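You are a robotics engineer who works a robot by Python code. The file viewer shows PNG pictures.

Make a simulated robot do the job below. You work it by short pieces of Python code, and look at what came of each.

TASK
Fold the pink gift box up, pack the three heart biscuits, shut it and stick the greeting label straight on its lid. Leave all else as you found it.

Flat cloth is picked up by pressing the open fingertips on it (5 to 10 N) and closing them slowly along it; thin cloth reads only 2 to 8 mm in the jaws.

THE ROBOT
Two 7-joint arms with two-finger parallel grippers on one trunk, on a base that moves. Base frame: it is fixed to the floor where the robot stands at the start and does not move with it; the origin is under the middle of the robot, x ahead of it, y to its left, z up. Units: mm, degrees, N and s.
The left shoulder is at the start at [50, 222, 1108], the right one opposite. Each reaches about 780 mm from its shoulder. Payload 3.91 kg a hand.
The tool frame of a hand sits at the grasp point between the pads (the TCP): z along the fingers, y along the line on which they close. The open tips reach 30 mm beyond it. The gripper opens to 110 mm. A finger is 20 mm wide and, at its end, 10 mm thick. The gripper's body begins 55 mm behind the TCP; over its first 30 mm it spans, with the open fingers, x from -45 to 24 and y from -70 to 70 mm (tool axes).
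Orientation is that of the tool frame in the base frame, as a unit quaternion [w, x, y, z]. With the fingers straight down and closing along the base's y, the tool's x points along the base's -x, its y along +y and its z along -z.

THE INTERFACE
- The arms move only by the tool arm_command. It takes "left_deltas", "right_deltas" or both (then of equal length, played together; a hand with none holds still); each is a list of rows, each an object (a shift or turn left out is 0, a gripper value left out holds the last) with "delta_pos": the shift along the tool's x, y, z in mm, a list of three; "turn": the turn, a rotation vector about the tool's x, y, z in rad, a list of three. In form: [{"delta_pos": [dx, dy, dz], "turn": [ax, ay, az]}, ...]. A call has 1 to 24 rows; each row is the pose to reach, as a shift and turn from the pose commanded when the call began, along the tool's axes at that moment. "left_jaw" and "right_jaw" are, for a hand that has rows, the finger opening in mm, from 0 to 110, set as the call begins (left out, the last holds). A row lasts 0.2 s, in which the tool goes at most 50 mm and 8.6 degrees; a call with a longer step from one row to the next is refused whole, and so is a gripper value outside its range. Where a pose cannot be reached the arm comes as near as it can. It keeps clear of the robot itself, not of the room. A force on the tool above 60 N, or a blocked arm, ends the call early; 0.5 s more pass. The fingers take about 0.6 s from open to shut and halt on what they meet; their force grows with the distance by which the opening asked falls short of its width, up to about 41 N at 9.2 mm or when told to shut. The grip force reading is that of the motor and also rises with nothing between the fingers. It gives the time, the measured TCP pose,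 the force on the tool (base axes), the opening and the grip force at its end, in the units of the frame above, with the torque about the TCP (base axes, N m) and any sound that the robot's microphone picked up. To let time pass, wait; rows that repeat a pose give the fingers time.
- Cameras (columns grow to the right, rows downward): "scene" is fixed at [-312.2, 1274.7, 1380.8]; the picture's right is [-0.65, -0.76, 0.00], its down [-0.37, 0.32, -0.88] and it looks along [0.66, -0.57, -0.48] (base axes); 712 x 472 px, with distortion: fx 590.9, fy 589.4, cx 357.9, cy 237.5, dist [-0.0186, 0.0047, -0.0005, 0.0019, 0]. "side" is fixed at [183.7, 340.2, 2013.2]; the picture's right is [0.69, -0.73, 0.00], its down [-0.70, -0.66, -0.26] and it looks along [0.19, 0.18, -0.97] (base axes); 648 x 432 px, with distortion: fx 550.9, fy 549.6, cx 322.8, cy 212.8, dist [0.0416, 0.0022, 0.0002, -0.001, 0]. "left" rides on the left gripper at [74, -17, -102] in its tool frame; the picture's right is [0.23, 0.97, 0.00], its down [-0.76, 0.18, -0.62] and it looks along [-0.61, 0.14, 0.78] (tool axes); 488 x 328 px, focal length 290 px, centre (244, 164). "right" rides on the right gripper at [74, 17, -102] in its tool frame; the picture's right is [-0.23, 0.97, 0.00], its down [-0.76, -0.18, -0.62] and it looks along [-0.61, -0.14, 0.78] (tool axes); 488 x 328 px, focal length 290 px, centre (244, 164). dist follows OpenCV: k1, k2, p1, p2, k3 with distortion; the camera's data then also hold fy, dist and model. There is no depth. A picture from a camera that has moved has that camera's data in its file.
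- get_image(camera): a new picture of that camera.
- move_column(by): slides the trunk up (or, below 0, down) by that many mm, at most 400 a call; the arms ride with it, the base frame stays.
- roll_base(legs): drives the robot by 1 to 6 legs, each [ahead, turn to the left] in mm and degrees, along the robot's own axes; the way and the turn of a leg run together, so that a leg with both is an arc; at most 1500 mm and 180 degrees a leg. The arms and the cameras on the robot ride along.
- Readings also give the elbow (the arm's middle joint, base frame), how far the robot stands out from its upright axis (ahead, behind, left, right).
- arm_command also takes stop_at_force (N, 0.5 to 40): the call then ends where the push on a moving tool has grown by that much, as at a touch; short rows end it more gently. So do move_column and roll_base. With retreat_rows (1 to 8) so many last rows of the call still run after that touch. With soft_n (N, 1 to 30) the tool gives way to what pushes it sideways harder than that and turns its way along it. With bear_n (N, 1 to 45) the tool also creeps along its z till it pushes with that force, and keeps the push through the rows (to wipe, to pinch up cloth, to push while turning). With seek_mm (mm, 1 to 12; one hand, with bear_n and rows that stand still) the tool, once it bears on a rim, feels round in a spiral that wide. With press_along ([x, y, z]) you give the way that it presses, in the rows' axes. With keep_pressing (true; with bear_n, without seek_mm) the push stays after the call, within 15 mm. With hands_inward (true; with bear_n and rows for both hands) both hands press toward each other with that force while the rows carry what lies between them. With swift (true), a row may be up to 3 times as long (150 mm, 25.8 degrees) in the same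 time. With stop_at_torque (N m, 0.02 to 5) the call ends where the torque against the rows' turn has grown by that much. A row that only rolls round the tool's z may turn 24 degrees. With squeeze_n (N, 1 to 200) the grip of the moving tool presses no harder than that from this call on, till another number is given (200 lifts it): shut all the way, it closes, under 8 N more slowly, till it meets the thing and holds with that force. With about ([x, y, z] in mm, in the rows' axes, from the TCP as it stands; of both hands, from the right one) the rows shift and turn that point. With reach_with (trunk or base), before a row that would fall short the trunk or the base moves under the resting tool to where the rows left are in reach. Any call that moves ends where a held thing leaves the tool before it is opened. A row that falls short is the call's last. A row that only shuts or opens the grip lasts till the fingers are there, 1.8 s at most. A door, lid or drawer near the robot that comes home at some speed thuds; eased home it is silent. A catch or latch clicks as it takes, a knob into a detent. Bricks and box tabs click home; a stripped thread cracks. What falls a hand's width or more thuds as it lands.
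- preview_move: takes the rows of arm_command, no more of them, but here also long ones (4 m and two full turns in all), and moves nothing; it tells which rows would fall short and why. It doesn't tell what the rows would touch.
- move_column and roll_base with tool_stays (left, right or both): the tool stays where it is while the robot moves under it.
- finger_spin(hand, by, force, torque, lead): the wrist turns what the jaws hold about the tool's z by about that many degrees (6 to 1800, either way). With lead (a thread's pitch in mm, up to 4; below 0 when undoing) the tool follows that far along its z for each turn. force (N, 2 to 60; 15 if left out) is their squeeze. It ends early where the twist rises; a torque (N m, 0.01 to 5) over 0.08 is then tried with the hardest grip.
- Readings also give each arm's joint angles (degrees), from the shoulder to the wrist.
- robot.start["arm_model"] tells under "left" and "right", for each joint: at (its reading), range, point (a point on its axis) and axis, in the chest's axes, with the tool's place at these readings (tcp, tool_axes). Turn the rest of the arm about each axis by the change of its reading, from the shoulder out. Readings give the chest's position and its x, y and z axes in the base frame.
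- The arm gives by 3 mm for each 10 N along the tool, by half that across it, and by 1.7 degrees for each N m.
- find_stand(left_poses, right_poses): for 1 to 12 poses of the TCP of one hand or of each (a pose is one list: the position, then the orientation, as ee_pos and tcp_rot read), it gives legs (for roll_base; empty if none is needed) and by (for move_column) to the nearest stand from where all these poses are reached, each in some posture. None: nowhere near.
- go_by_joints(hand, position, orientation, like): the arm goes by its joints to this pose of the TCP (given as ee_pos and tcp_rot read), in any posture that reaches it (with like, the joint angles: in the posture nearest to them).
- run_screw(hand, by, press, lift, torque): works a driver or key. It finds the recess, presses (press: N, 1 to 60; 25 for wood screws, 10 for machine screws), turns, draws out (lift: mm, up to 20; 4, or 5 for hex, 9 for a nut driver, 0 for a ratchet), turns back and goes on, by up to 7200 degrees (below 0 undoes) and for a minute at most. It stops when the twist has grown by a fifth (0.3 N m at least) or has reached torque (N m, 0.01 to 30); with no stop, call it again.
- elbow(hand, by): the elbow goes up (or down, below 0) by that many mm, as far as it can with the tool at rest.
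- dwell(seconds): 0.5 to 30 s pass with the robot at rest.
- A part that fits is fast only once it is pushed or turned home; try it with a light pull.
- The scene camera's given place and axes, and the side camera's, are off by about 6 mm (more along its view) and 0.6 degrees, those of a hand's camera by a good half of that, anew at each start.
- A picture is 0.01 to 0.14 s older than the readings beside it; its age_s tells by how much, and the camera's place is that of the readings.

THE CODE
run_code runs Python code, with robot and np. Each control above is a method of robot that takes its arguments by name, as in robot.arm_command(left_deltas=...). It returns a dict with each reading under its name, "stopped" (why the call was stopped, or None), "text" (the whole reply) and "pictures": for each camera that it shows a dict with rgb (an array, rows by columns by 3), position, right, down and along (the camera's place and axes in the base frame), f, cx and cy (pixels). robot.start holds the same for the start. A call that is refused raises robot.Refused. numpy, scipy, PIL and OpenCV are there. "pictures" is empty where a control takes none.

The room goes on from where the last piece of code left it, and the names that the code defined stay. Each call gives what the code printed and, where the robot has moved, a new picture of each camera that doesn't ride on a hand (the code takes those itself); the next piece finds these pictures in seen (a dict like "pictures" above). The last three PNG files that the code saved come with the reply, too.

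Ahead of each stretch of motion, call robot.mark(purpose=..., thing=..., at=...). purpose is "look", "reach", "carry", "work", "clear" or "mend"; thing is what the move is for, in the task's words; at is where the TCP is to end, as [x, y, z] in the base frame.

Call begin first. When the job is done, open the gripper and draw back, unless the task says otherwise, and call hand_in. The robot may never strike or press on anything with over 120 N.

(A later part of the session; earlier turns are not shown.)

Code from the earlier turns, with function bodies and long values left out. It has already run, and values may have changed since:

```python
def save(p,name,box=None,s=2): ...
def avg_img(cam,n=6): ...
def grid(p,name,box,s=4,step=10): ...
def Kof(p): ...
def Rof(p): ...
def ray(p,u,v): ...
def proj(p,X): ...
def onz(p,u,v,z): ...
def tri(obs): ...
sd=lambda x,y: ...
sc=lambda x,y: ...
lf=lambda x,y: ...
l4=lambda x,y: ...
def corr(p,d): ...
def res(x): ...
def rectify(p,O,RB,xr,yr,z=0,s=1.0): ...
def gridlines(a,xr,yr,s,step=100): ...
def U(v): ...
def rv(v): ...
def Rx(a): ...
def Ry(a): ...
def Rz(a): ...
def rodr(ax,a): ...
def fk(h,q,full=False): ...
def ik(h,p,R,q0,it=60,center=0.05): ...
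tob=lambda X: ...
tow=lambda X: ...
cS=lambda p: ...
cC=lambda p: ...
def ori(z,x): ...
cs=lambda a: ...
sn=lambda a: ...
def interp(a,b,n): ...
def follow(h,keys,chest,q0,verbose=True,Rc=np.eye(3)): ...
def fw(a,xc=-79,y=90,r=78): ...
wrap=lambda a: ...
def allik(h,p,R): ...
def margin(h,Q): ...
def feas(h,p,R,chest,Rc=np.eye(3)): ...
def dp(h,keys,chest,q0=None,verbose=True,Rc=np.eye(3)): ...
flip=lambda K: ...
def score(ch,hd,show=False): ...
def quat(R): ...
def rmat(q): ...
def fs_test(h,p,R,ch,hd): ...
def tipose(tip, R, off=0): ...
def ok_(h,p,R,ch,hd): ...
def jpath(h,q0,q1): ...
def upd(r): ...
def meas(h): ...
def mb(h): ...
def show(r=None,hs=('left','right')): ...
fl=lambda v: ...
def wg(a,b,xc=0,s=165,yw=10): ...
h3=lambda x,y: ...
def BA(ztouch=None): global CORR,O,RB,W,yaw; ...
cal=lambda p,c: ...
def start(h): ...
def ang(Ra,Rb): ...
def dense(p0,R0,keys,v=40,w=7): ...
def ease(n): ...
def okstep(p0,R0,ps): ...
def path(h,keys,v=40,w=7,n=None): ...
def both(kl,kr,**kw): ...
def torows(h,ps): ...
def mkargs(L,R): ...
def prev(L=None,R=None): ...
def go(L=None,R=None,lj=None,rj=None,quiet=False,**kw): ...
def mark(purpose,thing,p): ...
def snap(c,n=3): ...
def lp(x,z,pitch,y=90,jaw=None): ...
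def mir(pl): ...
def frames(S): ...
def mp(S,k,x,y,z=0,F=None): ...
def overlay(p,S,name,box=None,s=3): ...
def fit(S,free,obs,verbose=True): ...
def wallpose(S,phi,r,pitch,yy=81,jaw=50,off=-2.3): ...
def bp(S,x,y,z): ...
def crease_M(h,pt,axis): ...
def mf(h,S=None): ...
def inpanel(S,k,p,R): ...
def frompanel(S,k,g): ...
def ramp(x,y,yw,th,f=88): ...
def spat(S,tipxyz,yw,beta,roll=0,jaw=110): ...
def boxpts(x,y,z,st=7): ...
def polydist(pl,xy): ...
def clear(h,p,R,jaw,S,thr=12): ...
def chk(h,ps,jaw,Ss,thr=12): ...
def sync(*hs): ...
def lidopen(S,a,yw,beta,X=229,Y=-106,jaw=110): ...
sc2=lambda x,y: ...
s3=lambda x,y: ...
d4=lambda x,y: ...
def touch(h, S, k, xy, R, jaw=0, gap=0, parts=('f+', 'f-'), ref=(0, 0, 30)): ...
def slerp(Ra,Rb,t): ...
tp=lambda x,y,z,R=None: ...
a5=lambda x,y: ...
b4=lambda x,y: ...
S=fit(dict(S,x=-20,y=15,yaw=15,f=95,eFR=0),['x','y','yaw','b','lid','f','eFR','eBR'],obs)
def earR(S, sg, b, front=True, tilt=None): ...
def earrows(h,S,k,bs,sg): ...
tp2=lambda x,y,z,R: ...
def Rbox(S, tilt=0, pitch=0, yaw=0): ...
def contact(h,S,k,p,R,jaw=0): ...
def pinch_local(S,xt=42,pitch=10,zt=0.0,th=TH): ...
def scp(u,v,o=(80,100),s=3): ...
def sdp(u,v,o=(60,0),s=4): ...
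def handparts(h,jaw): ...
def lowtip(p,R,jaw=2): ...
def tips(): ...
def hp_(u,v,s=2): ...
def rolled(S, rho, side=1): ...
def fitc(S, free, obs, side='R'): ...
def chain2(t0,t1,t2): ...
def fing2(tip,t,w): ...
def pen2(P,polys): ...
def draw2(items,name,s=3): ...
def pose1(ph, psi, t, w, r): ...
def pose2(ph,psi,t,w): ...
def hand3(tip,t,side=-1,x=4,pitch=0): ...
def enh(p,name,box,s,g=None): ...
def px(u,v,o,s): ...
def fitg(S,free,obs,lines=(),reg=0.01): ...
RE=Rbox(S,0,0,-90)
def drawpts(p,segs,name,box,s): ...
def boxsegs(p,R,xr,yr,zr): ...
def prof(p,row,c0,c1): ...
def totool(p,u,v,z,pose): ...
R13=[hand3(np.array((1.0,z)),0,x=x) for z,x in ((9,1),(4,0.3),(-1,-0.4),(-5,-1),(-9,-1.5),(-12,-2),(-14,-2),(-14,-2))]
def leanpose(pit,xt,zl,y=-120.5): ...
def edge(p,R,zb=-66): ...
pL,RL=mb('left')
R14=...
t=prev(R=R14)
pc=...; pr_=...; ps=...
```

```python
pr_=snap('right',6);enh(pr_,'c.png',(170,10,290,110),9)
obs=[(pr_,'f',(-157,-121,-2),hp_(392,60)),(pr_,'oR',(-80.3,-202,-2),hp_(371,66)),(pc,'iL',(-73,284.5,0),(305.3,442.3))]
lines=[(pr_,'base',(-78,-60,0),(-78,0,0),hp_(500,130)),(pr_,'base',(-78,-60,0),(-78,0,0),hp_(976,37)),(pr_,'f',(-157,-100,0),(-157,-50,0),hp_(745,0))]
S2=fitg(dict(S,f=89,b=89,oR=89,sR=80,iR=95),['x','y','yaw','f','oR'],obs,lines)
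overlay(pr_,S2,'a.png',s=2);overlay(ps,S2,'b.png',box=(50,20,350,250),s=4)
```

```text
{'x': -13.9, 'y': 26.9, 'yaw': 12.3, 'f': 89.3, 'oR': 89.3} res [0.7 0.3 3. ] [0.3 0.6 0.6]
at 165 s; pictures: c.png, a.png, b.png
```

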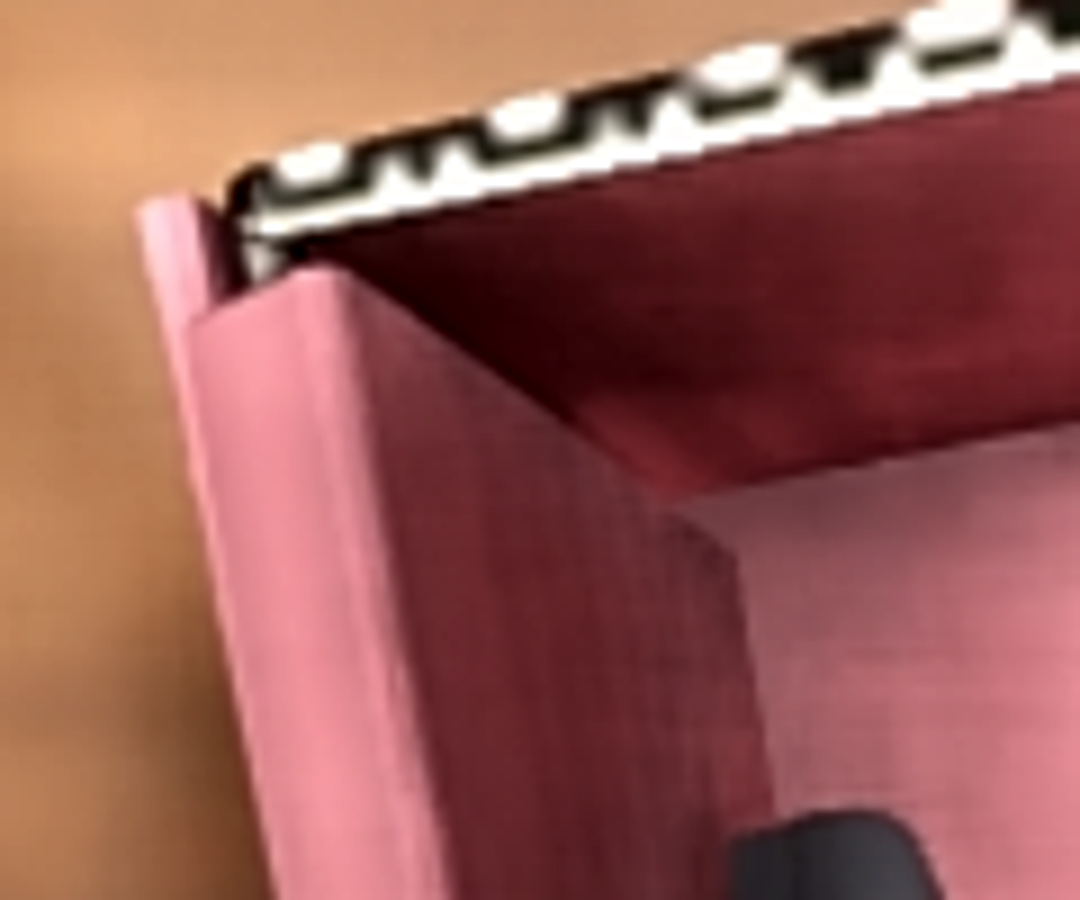

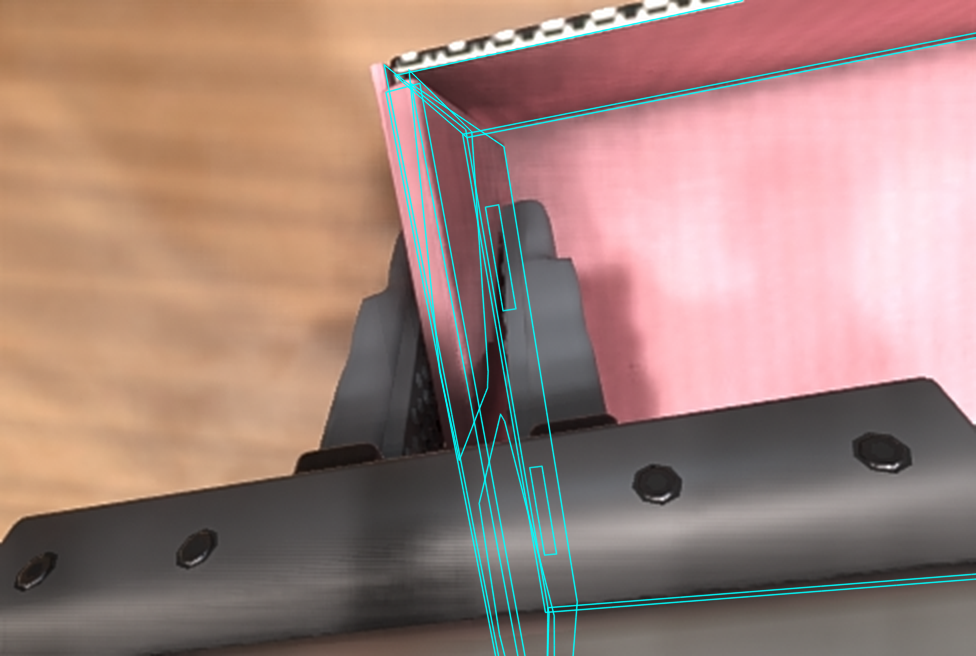

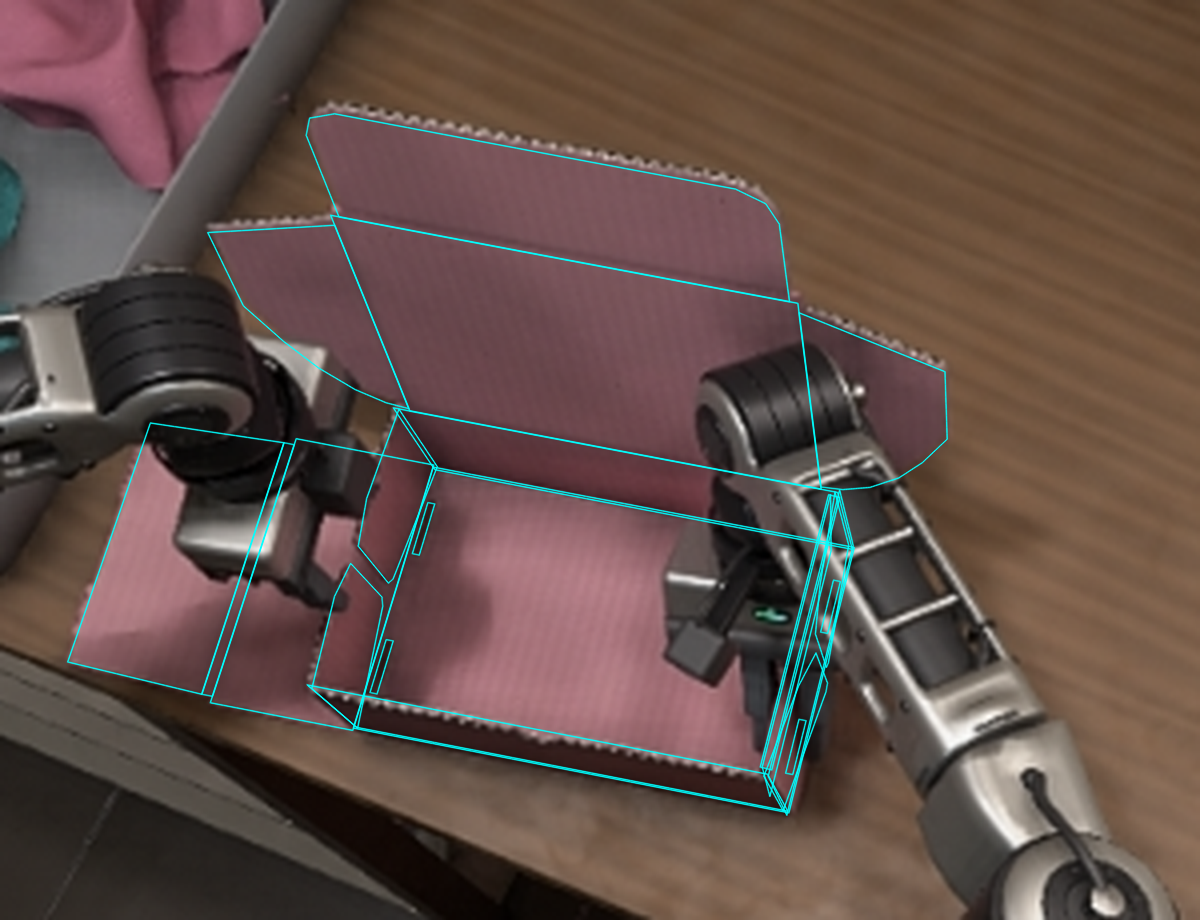

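```python
S.update(x=S2['x'],y=S2['y'],yaw=S2['yaw'],f=89,b=88.5,oR=89.5,sR=62,iR=115);tips()
p,R=mb('right');print(edge(p,R))
R15=[leanpose(27,-54,zl,-120.8) for zl in (18,18,15,11,6,1,-4,-8,-8)]
r=go(R=R15,rj=8);tips();print(edge(*mb('right')))
pr_=snap('right',4);enh(pr_,'c.png',(170,10,290,130),8)
```

```text
left tip [  1.3 124.2  70.7]
right tip [ -47.7 -121.2   24.2]
[  36.  -117.8   89.2]
  > right joints allow a turn about the tool's z of: [130.0, -210.0]
  > heard: click, click
t=167.1 left: tcp [-39.8 148.  101.5] z [0.02, -0.0, -1.0] x [-0.25, 0.97, -0.01] F [3.8 0.6 6.3] T [0.05, -0.05, -0.01] jaw 53.8 0.1 q [74, 32, -83, 92, 76, -88, -27]
t=167.1 right: tcp [-23.1 -97.9  38.4] z [-0.39, -0.09, -0.92] x [-0.9, -0.2, 0.4] F [-5.2 -5.9 35.4] T [0.39, -2.08, 0.19] jaw 9.9 5.6 q [62, 21, -74, 70, 80, -102, 45]
left tip [  1.  123.7  71.5]
right tip [ -47.5 -120.    10.8]
[  31.8 -119.4   81.1]
at 167 s; pictures: scene, side, c.png
```

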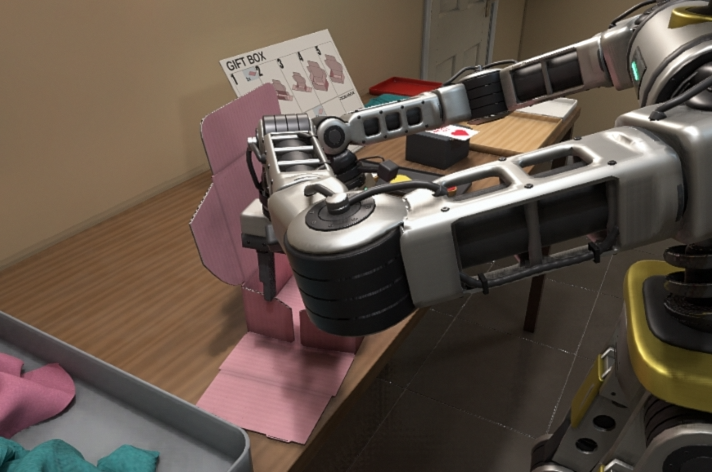

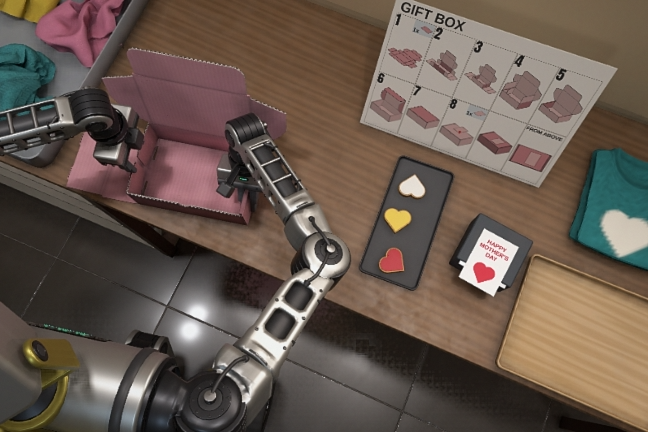

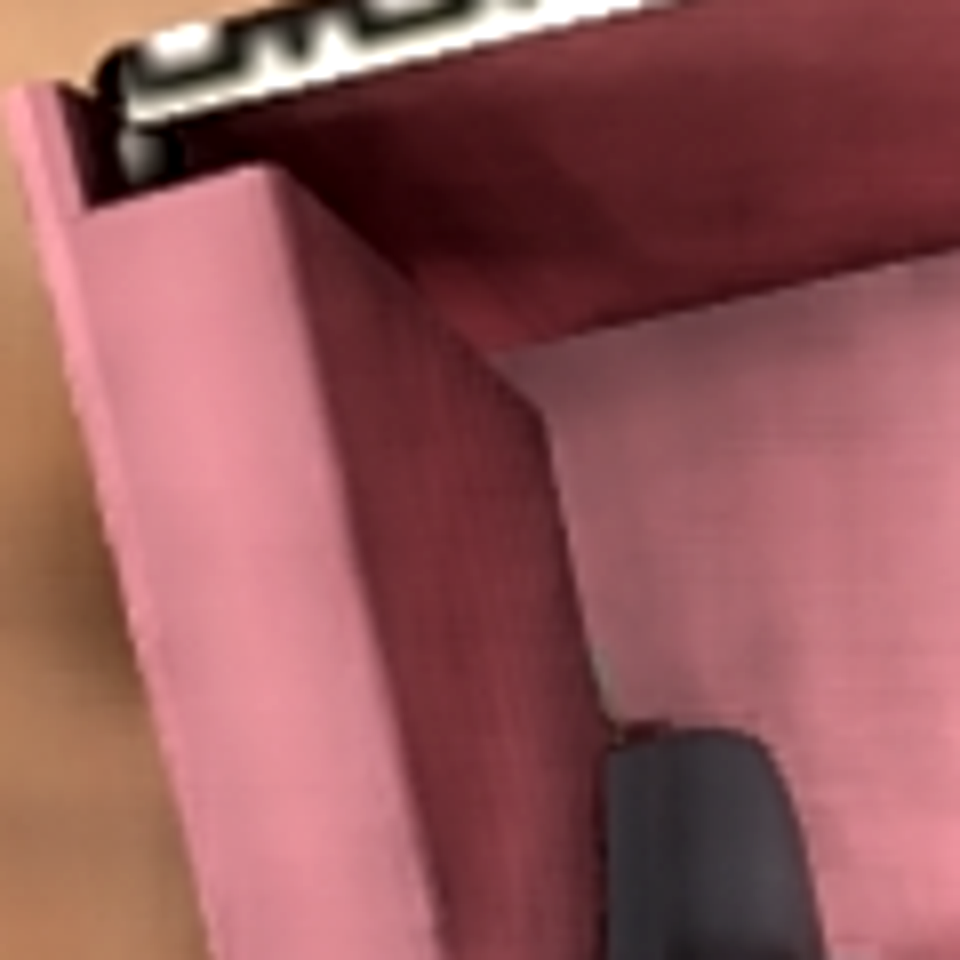

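```python
S.update(oR=90,sR=90,iR=90)
R16=[leanpose(27,-53,2,-120.6),leanpose(26,-51,12,-120.6),leanpose(20,-46,13,-120.6),leanpose(13,-40,11,-120.6),leanpose(6,-34,9,-120.6),leanpose(1,-30,8,-120.6),leanpose(0,-30,8,-120.6)]
L9=path('left',[tp2(0,124,100,RE),tp2(-25,160,128,Rbox(S,10,0,-50)),tp2(-55,200,135,Rbox(S,24,0,-6))],v=38,w=8)
n=max(len(L9),len(R16));R16+=[R16[-1]]*(n-len(R16))
chk('left',L9,54,S,thr=10);t=prev(L=L9,R=R16)
if 'every row' in t:
    mark('reach','right side wall, to hold the gift box',R16[-1][0])
    r=go(L=L9,R=R16,rj=22);tips()
    S.update(f=84.5,b=84.5)
    pr_=snap('right',4);overlay(pr_,S,'a.png',s=2);ps=snap('side',4);overlay(ps,S,'b.png',box=(50,20,350,250),s=4);pl=snap('left');overlay(pl,S,'c.png',s=2)
```

```text
PREVIEW 16 16 every row is in reach
  > left joints allow a turn about the tool's z of: [210.0, -130.0]
  > right joints allow a turn about the tool's z of: [140.0, -230.0]
t=170.6 left: tcp [-111.2  220.   165.1] z [0.05, -0.4, -0.91] x [-0.99, -0.11, -0.0] F [-0.9 -0.1 -0.2] T [-0.01, -0.02, 0.03] jaw 53.9 0.1 q [66, 61, -67, 109, 98, -79, 40]
t=170.6 right: tcp [-16.1 -96.8  37.5] z [0.0, 0.0, -1.0] x [-0.98, -0.22, -0.0] F [ 0.3  0.2 -0.5] T [0.0, 0.0, 0.0] jaw 21.7 0.0 q [59, 31, -76, 93, 64, -89, 57]
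left tip [-55.  197.4 137.6]
right tip [ -28.5 -120.3    7.5]
at 171 s; pictures: scene, side, a.png, b.png, c.png
```

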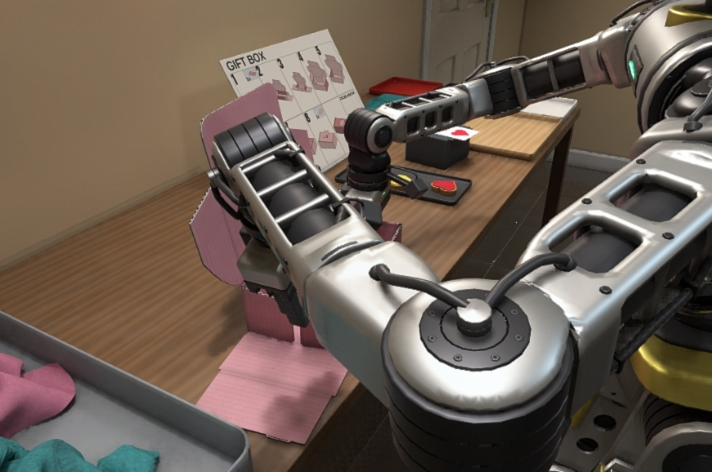

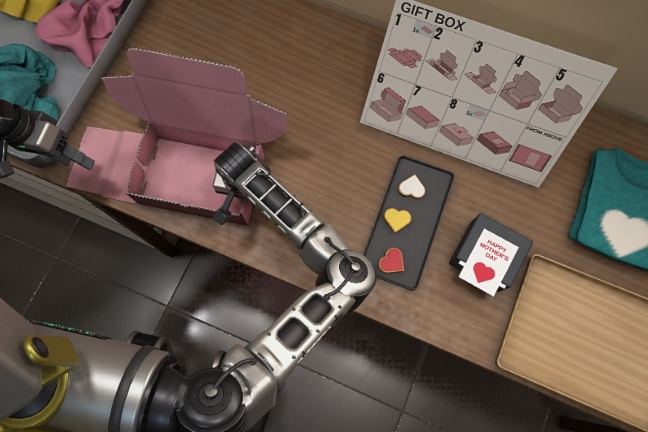

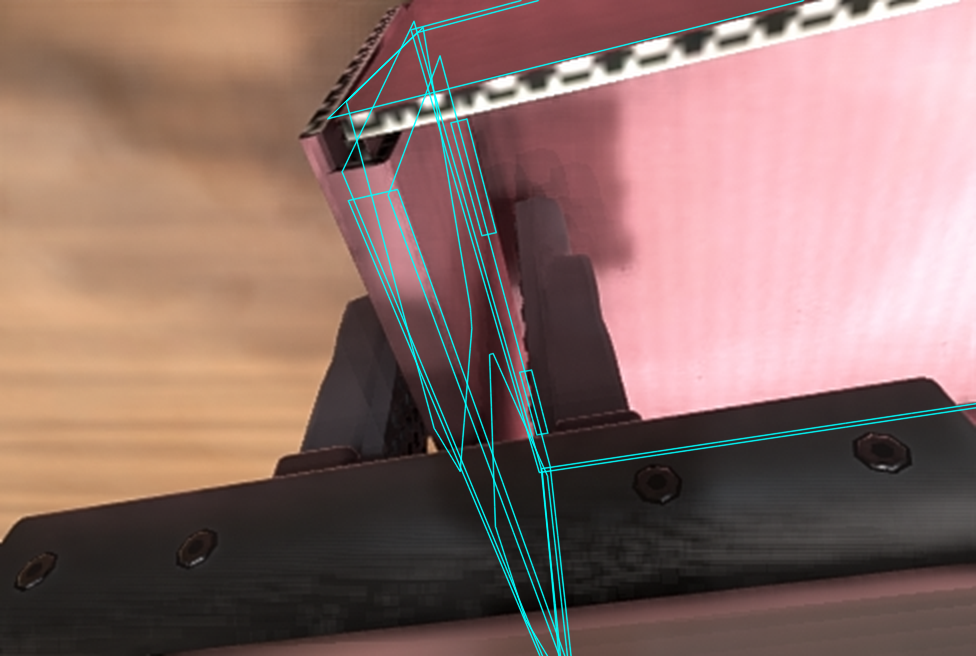

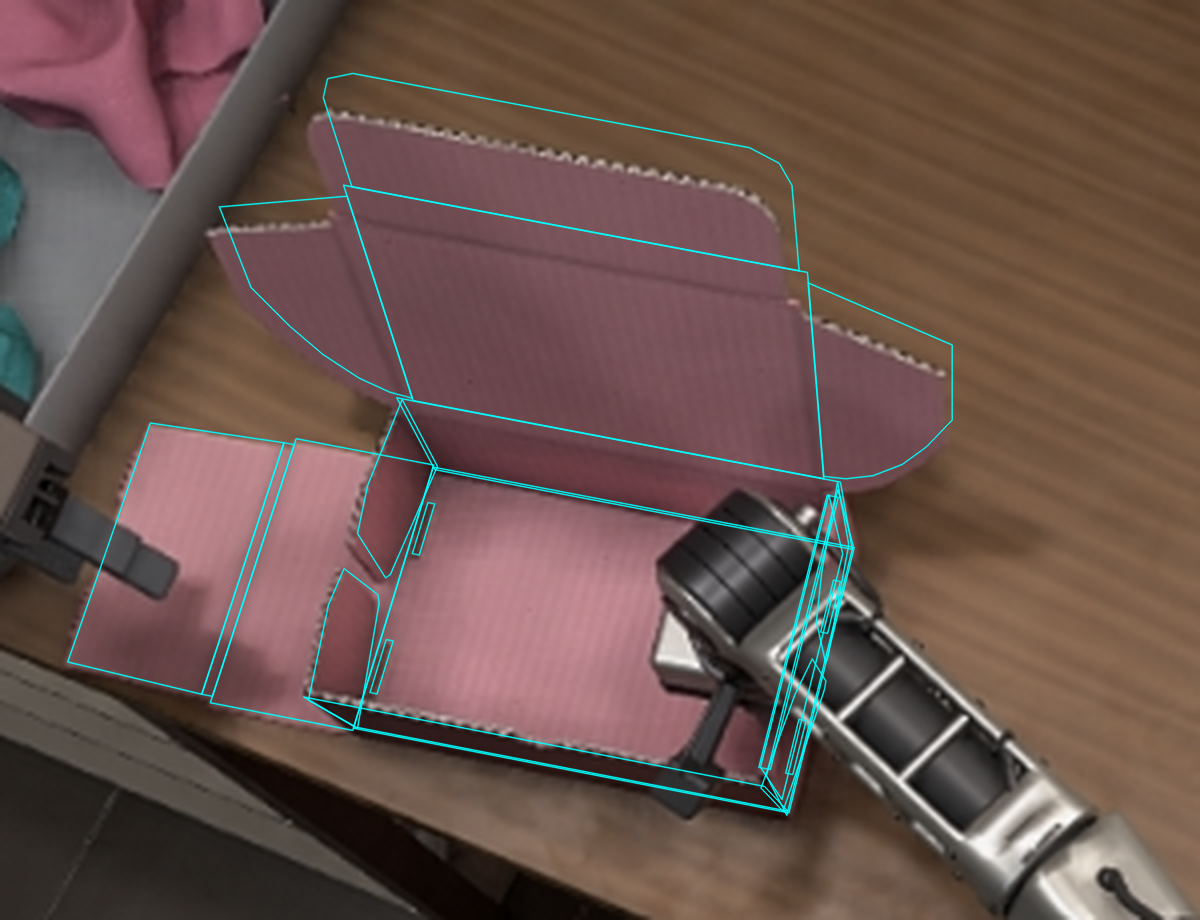

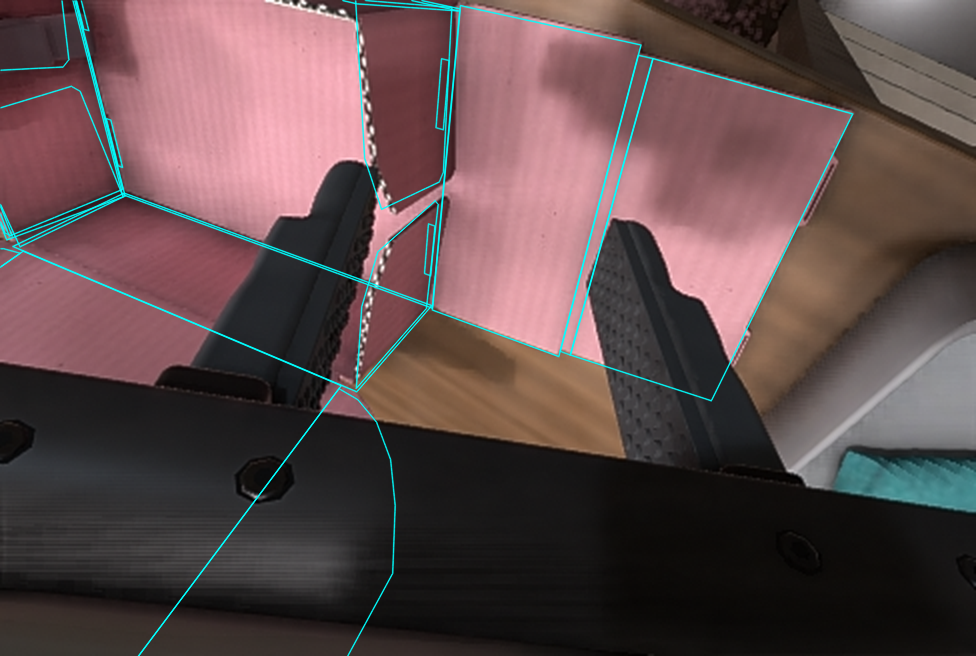

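```python
obs=[(pl,'iL',(-73,284.5,0),hp_(853,112)),(pl,'oL',(-80.3,202,0),hp_(640,42)),(pl,'oL',(80.3,202,0),hp_(558,354)),(pl,'eFL',(-139,195,-1),hp_(393,212)),(pl,'eFL',(-84,193,-2),hp_(454,178)),(pl,'eBL',(84,193,-2),hp_(448,200)),
     (ps,'wL',(280.5,181.5,-1),sdp(207,233,(50,20))),(ps,'wR',(280.5,-181.5,-1),sdp(946,374,(50,20))),(pl,'b',(157.5,121,-1),hp_(352,383)),(pr_,'f',(-157,-121,0),hp_(347,141)),(pr_,'oR',(-80.3,-202,-2),hp_(300,137))]
S2=fitg(dict(S,f=88.5,b=88.5),['x','y','yaw','f','b','lid','eFL','eBL'],obs)
overlay(pl,S2,'c.png',s=2);overlay(pr_,S2,'a.png',s=2)
S.update(S2);tips()
S_new=dict(S,x=-40,y=-55,yaw=10)
def hand3(tip,t,side=-1,x=4,pitch=0,S_=None):
    S_=S_ or S;R=Rbox(S_,side*t,pitch);return bp(S_,x,side*(122-tip[0]),tip[1])-30*R[:,2],R
gR=inpanel(S,'base',*mb('right'))
Sr=rolled(S_new,11,-1)[0];print(mp(Sr,'iL',-50,284.5,-2),Rz(-10)@(mp(Sr,'iL',-50,284.5,-2)-bp(S_new,0,0,0)))
prev(R=[frompanel(Sr,'base',gR)])
for c in [((-180,32),45,0),((-142,32),45,0),((-73,93),50,0),((15,82),46,0),((23,32),4,-8),((1,22),0,-27)]:
    q=hand3(c[0],c[1],1,-50,c[2],S_new);print(c,clear('left',*q,30,dict(S_new,oL=-90),15));prev(L=[q])
```

```text
{'x': -16.8, 'y': 25.7, 'yaw': 11.8, 'f': 89.6, 'b': 87.1, 'lid': -7.2, 'eFL': 83.4, 'eBL': 83.0} res [0.3 0.8 1.1 0.6 3.3 0.3 1.  0.9 0.7 4.2 5.5] []
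left tip [-53.9 197.3 137.6]
right tip [ -24.3 -120.1    7.5]
[-137.3  209.1   75.6] [-50.  277.   75.6]
PREVIEW 0 1 every row is in reach
((-180, 32), 45, 0) [('body', 'bin', -22)]
PREVIEW 1 0 every row is in reach
((-142, 32), 45, 0) [('body', 'bin', 1)]
PREVIEW 1 0 every row is in reach
((-73, 93), 50, 0) []
PREVIEW 1 0 every row is in reach
((15, 82), 46, 0) [('f+', 'eFL', -1)]
PREVIEW 1 0 every row is in reach
((23, 32), 4, -8) [('f+', 'eFL', -1)]
PREVIEW 1 0 every row is in reach
((1, 22), 0, -27) [('f+', 'eFL', 8), ('body', 'eBL', 4), ('wrist', 'lid', 2), ('wrist', 'flap', 0), ('wrist', 'wL', 3)]
PREVIEW 1 0 every row is in reach
at 171 s; pictures: scene, side, c.png, a.png
```

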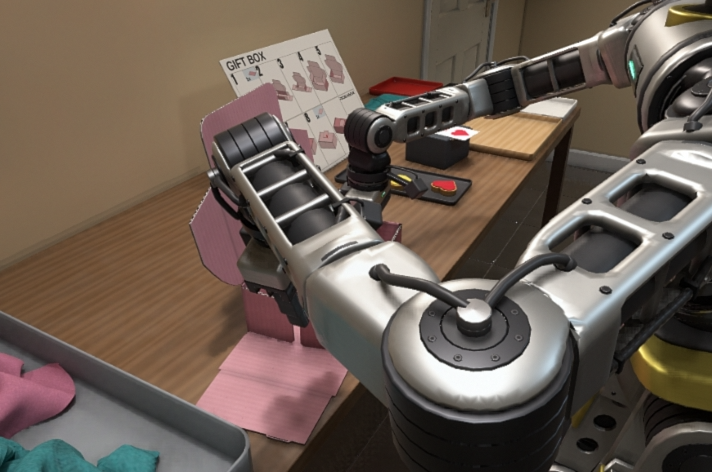

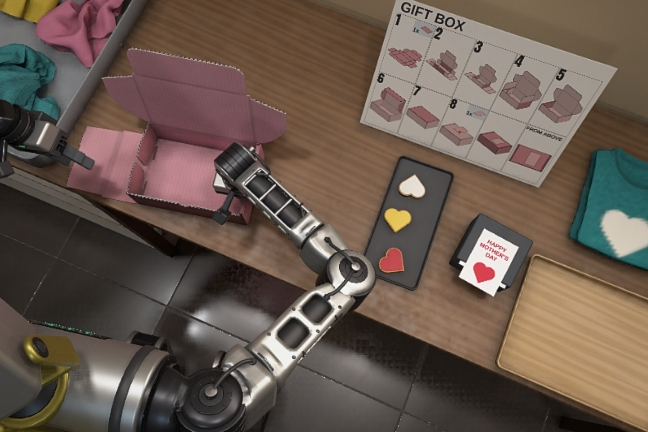

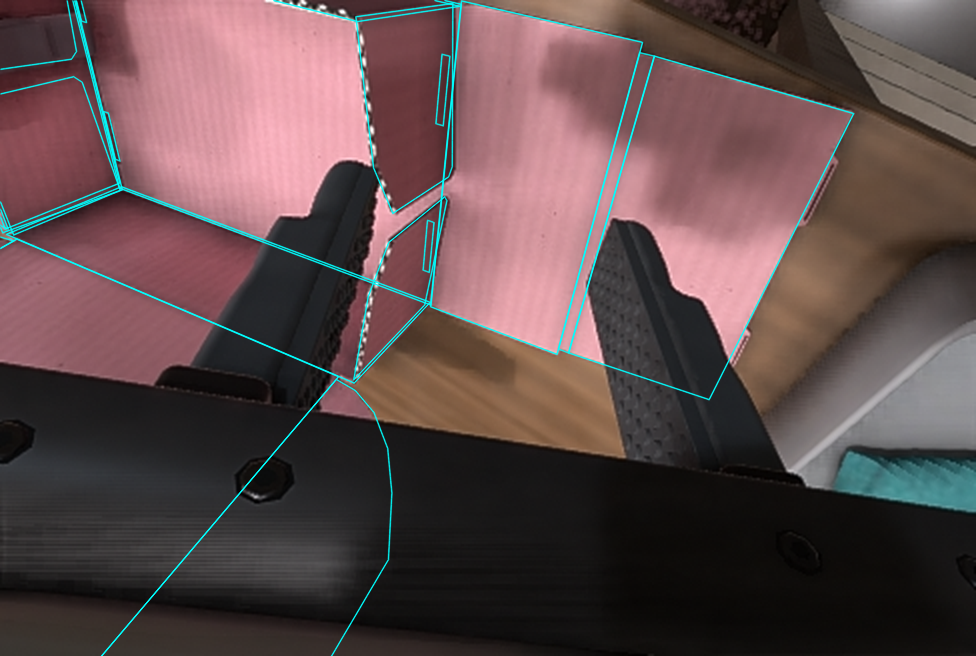

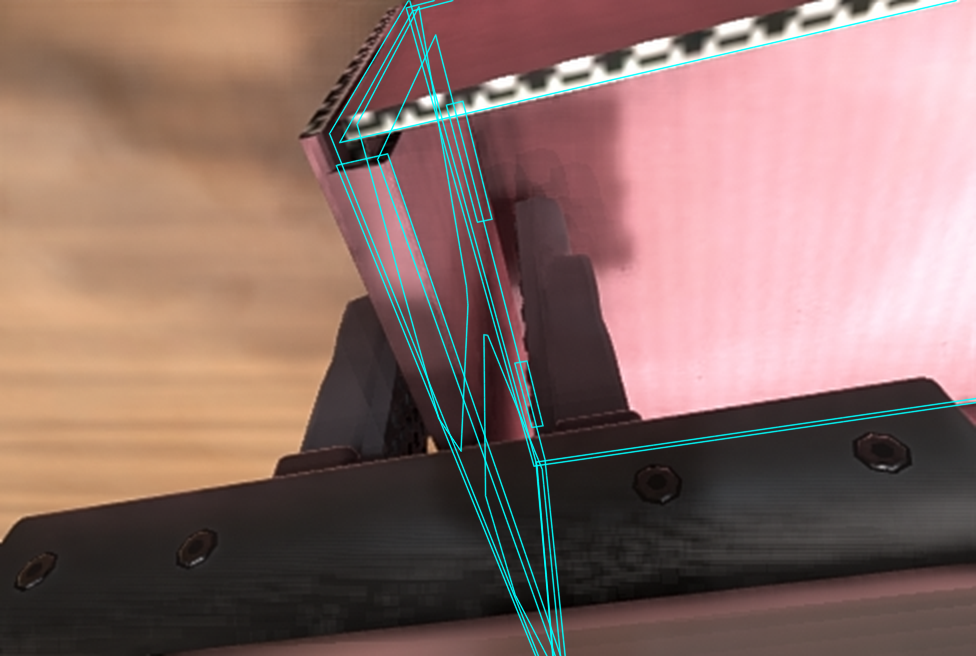

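```python
_hp1=handparts
def handparts(h,jaw):
    d=_hp1(h,jaw);j=jaw/2
    d['body']=np.r_[boxpts((-24,24),(-54,54),(-110,-60)),boxpts((-45,-24),(-18,18),(-98,-66)),boxpts((-12,12),(j,j+20),(-62,-55)),boxpts((-12,12),(-j-20,-j),(-62,-55))]
    th=np.linspace(0,6.28,24);d['wrist']=np.array([[r_*np.cos(t),r_*np.sin(t),z] for t in th for z,r_ in ((-115,36),(-130,36),(-145,36),(-160,40),(-175,45),(-190,47),(-205,45),(-220,36),(-230,20))])
    return d
S_new=dict(S,x=-40,y=-62,yaw=10)
def blend(Sa,Sb,t): return dict(Sa,**{k:Sa[k]+(Sb[k]-Sa[k])*t for k in('x','y','yaw')})
r=go(R=[start('right')]*3,rj=0,quiet=True) if False else None
N=9;ts=ease(N);rh=12*ease(N)
Ss=[]
for i,(t,q) in enumerate(zip(ts,rh)):
    s_=rolled(blend(S,S_new,t),q,-1)[0];s_['z']+=np.interp(i,[0,1,N-3,N-1],[2.5,4,4,0.7]);Ss.append(s_)
R17=[frompanel(s_,'base',gR) for s_ in Ss]
L10=path('left',[hand3((-195,120),36,1,-50,0,S_new),hand3((-197,70),43,1,-50,0,S_new),hand3((-178,38),45,1,-50,0,S_new)+(22,)],n=N+3)
R17+=[R17[-1]]*(len(L10)-N);Ss+=[Ss[-1]]*(len(L10)-N)
chk('left',L10,[54,20]+[0]*20,Ss,thr=14);t=prev(L=L10,R=R17)
print(Rz(-10)@(mp(Ss[-1],'iL',-50,284.5,-2)-bp(S_new,0,0,0)))
```

```text
PREVIEW 12 12 every row is in reach
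[-50.  275.6  83.2]
at 171 s; pictures: scene, side
```

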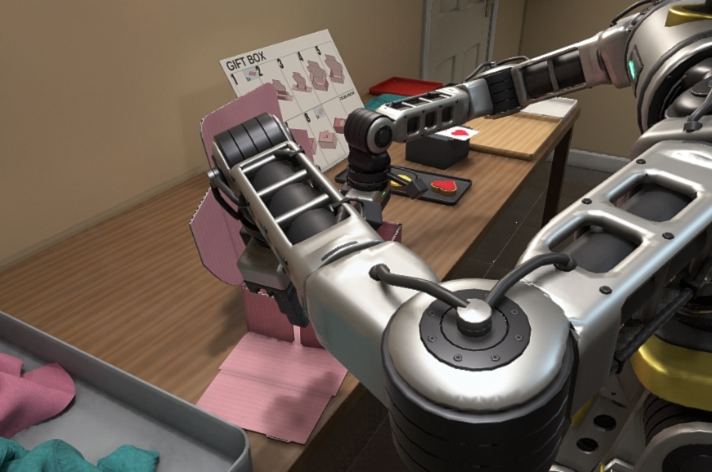

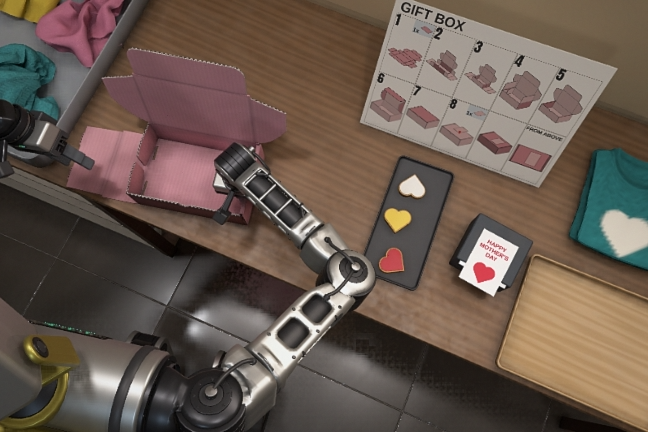

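```python
Rh=[start('right')]*3+R17[:N]
L10=path('left',[hand3((-195,120),36,1,-50,0,S_new),hand3((-197,70),43,1,-50,0,S_new),hand3((-178,38),45,1,-50,0,S_new)+(22,)],n=N+2)
Lh=[start('left')]*3+L10;Rh+=[Rh[-1]]*(len(Lh)-len(Rh))
mark('carry','gift box, to make room for its left side wall',R17[-1][0])
r=go(L=Lh,R=Rh,lj=0,rj=0)
Sr=Ss[-1]
pl=snap('left',4);overlay(pl,Sr,'c.png',s=2);ps=snap('side',4);overlay(ps,Sr,'b.png',box=(50,20,380,290),s=3);pc=snap('scene');overlay(pc,Sr,'a.png',box=(160,60,480,460),s=3)
```

```text
> left joints allow a turn about the tool's z of: [180.0, -170.0]
  > right joints allow a turn about the tool's z of: [130.0, -220.0]
t=174.8 left: tcp [-144.2  243.5   61.7] z [0.13, -0.7, -0.7] x [-0.99, -0.17, -0.01] F [-0.4 -0.5  0.6] T [0.0, 0.03, -0.02] jaw 0.0 31.9 q [45, 69, -69, 100, 119, -56, 8]
t=174.8 right: tcp [ -40.1 -192.8   38.8] z [-0.04, 0.2, -0.98] x [-0.98, -0.19, -0.0] F [-0.3  0.2  0.3] T [-0.09, 0.04, -0.02] jaw 8.8 41.1 q [50, 54, -68, 106, 73, -76, 47]
at 175 s; pictures: scene, side, c.png, b.png, a.png
```

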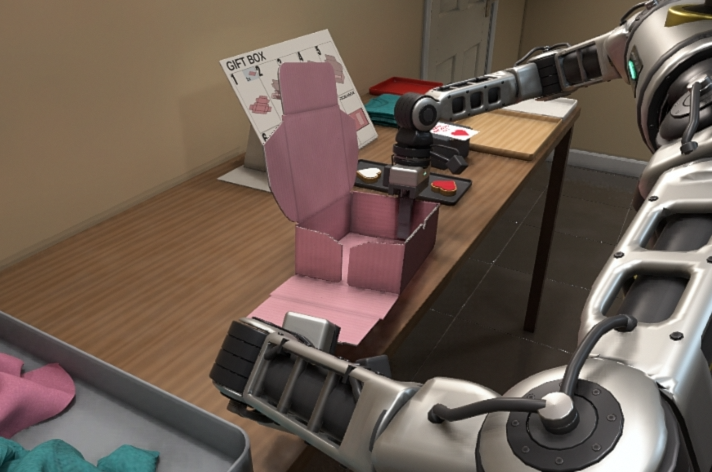

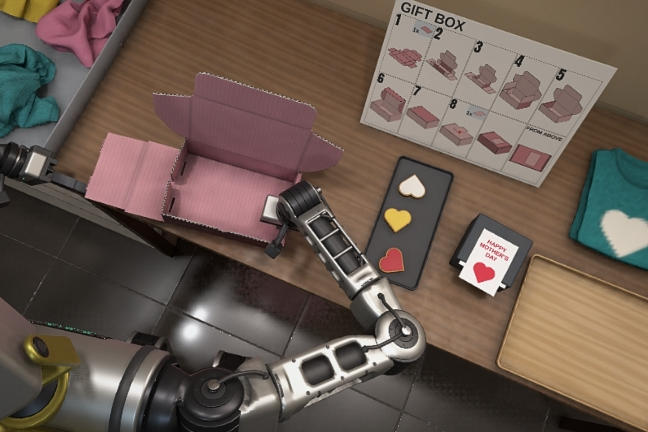

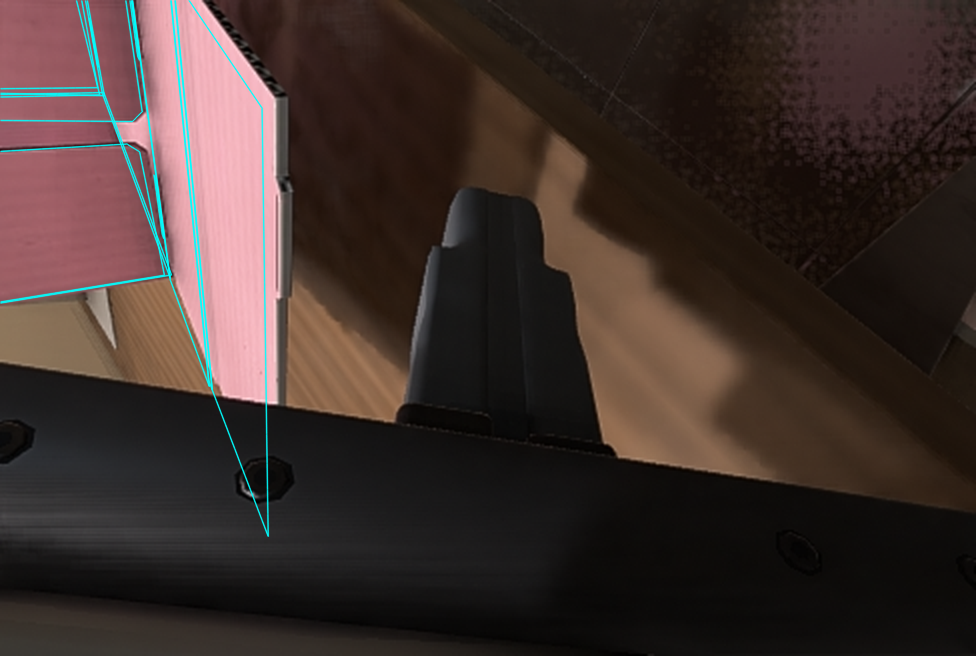

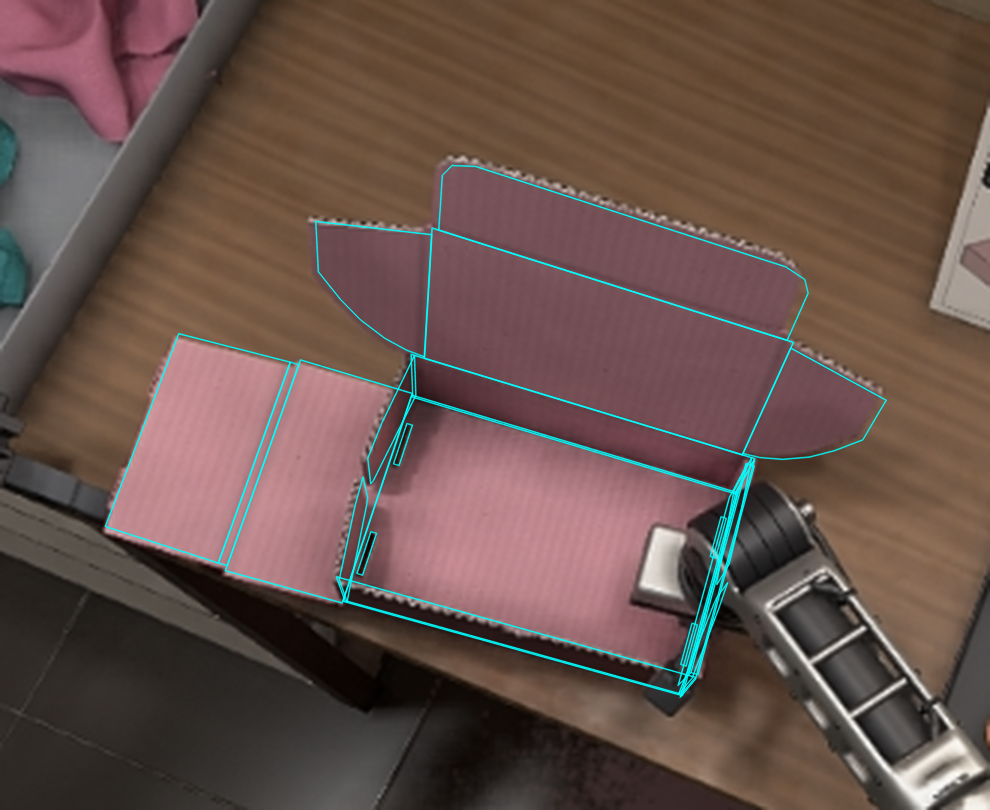

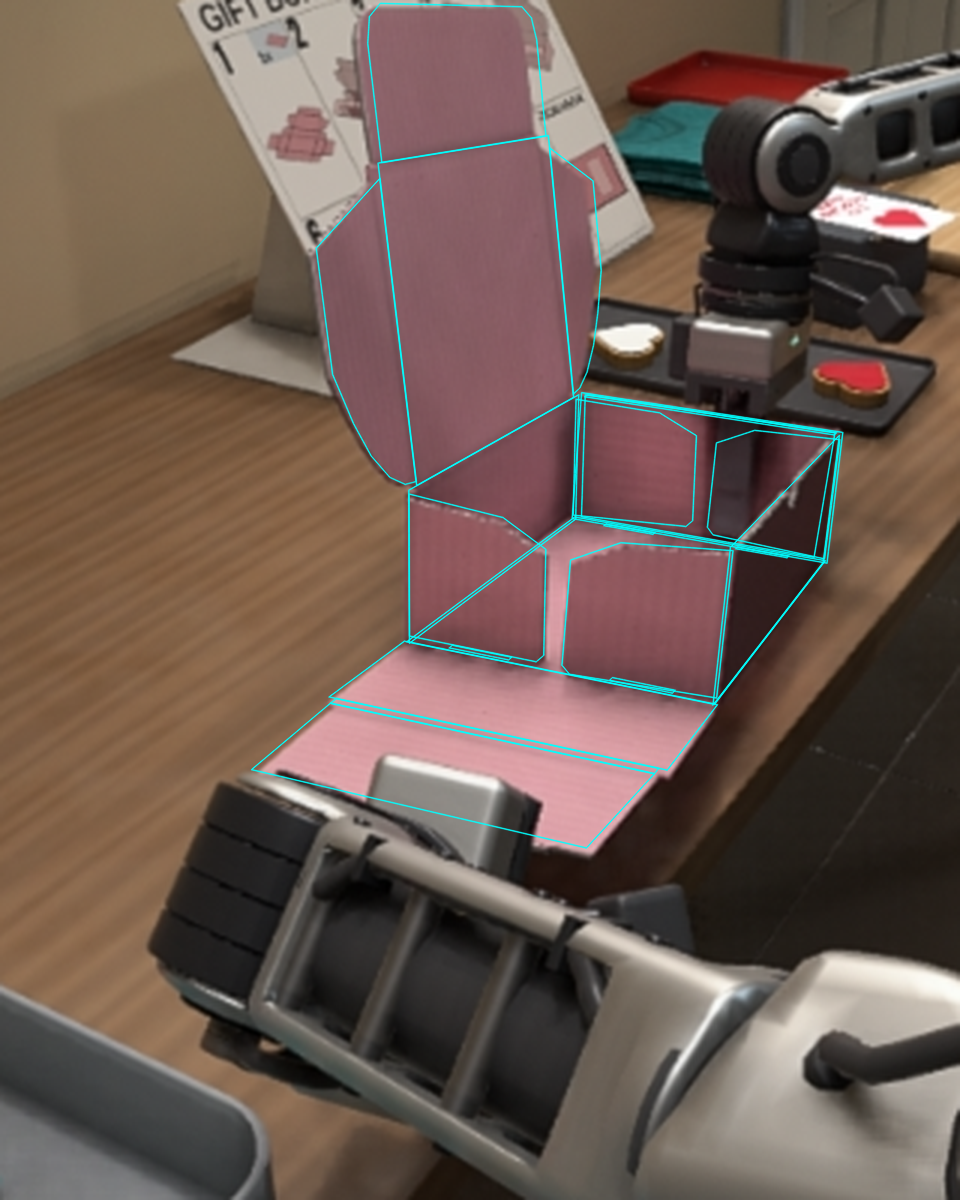

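```python
S.update(x=S_new['x'],y=S_new['y'],yaw=S_new['yaw'],lid=-9);sync('left')
XL=-48
L11=[hand3(c,45,1,XL) for c in ((-166,37),(-152,36),(-145,35),(-141,35),(-137,35),(-135,35),(-135,35))]
R18=[]
for q,dz in ((12,0.7),(12,0.7),(11,0.7),(8,0.7),(4,0.7),(0.5,0),(0,-5)):
    s_=rolled(S,q,-1)[0];s_['z']+=dz;R18.append(frompanel(s_,'base',gR))
mark('work','left side wall of the gift box',hand3((1,22),0,1,XL,-27)[0])
r=go(L=L11,R=R18);tips()
pl=snap('left',3);Sx=dict(S,oL=18,sL=7,iL=7);overlay(pl,Sx,'c.png',s=2);pc=snap('scene');overlay(pc,Sx,'a.png',box=(160,60,480,460),s=3)
```

```text
> left joints allow a turn about the tool's z of: [190.0, -160.0]
  > right joints allow a turn about the tool's z of: [120.0, -230.0]
t=176.6 left: tcp [-136.4  203.3   54.3] z [0.12, -0.7, -0.71] x [-0.98, -0.17, 0.01] F [ 0.3  0.5 -0.6] T [-0.03, 0.04, 0.0] jaw 0.0 31.8 q [46, 64, -71, 102, 113, -53, 15]
t=176.6 right: tcp [ -42.  -183.4   40.1] z [0.0, 0.0, -1.0] x [-0.98, -0.18, -0.0] F [-1.3 -2.6 11.4] T [0.07, 0.32, -0.05] jaw 8.8 41.4 q [54, 48, -72, 106, 65, -87, 55]
left tip [-49.  256.8  33. ]
right tip [ -23.  -119.1   10.1]
at 177 s; pictures: scene, side, c.png, a.png
```

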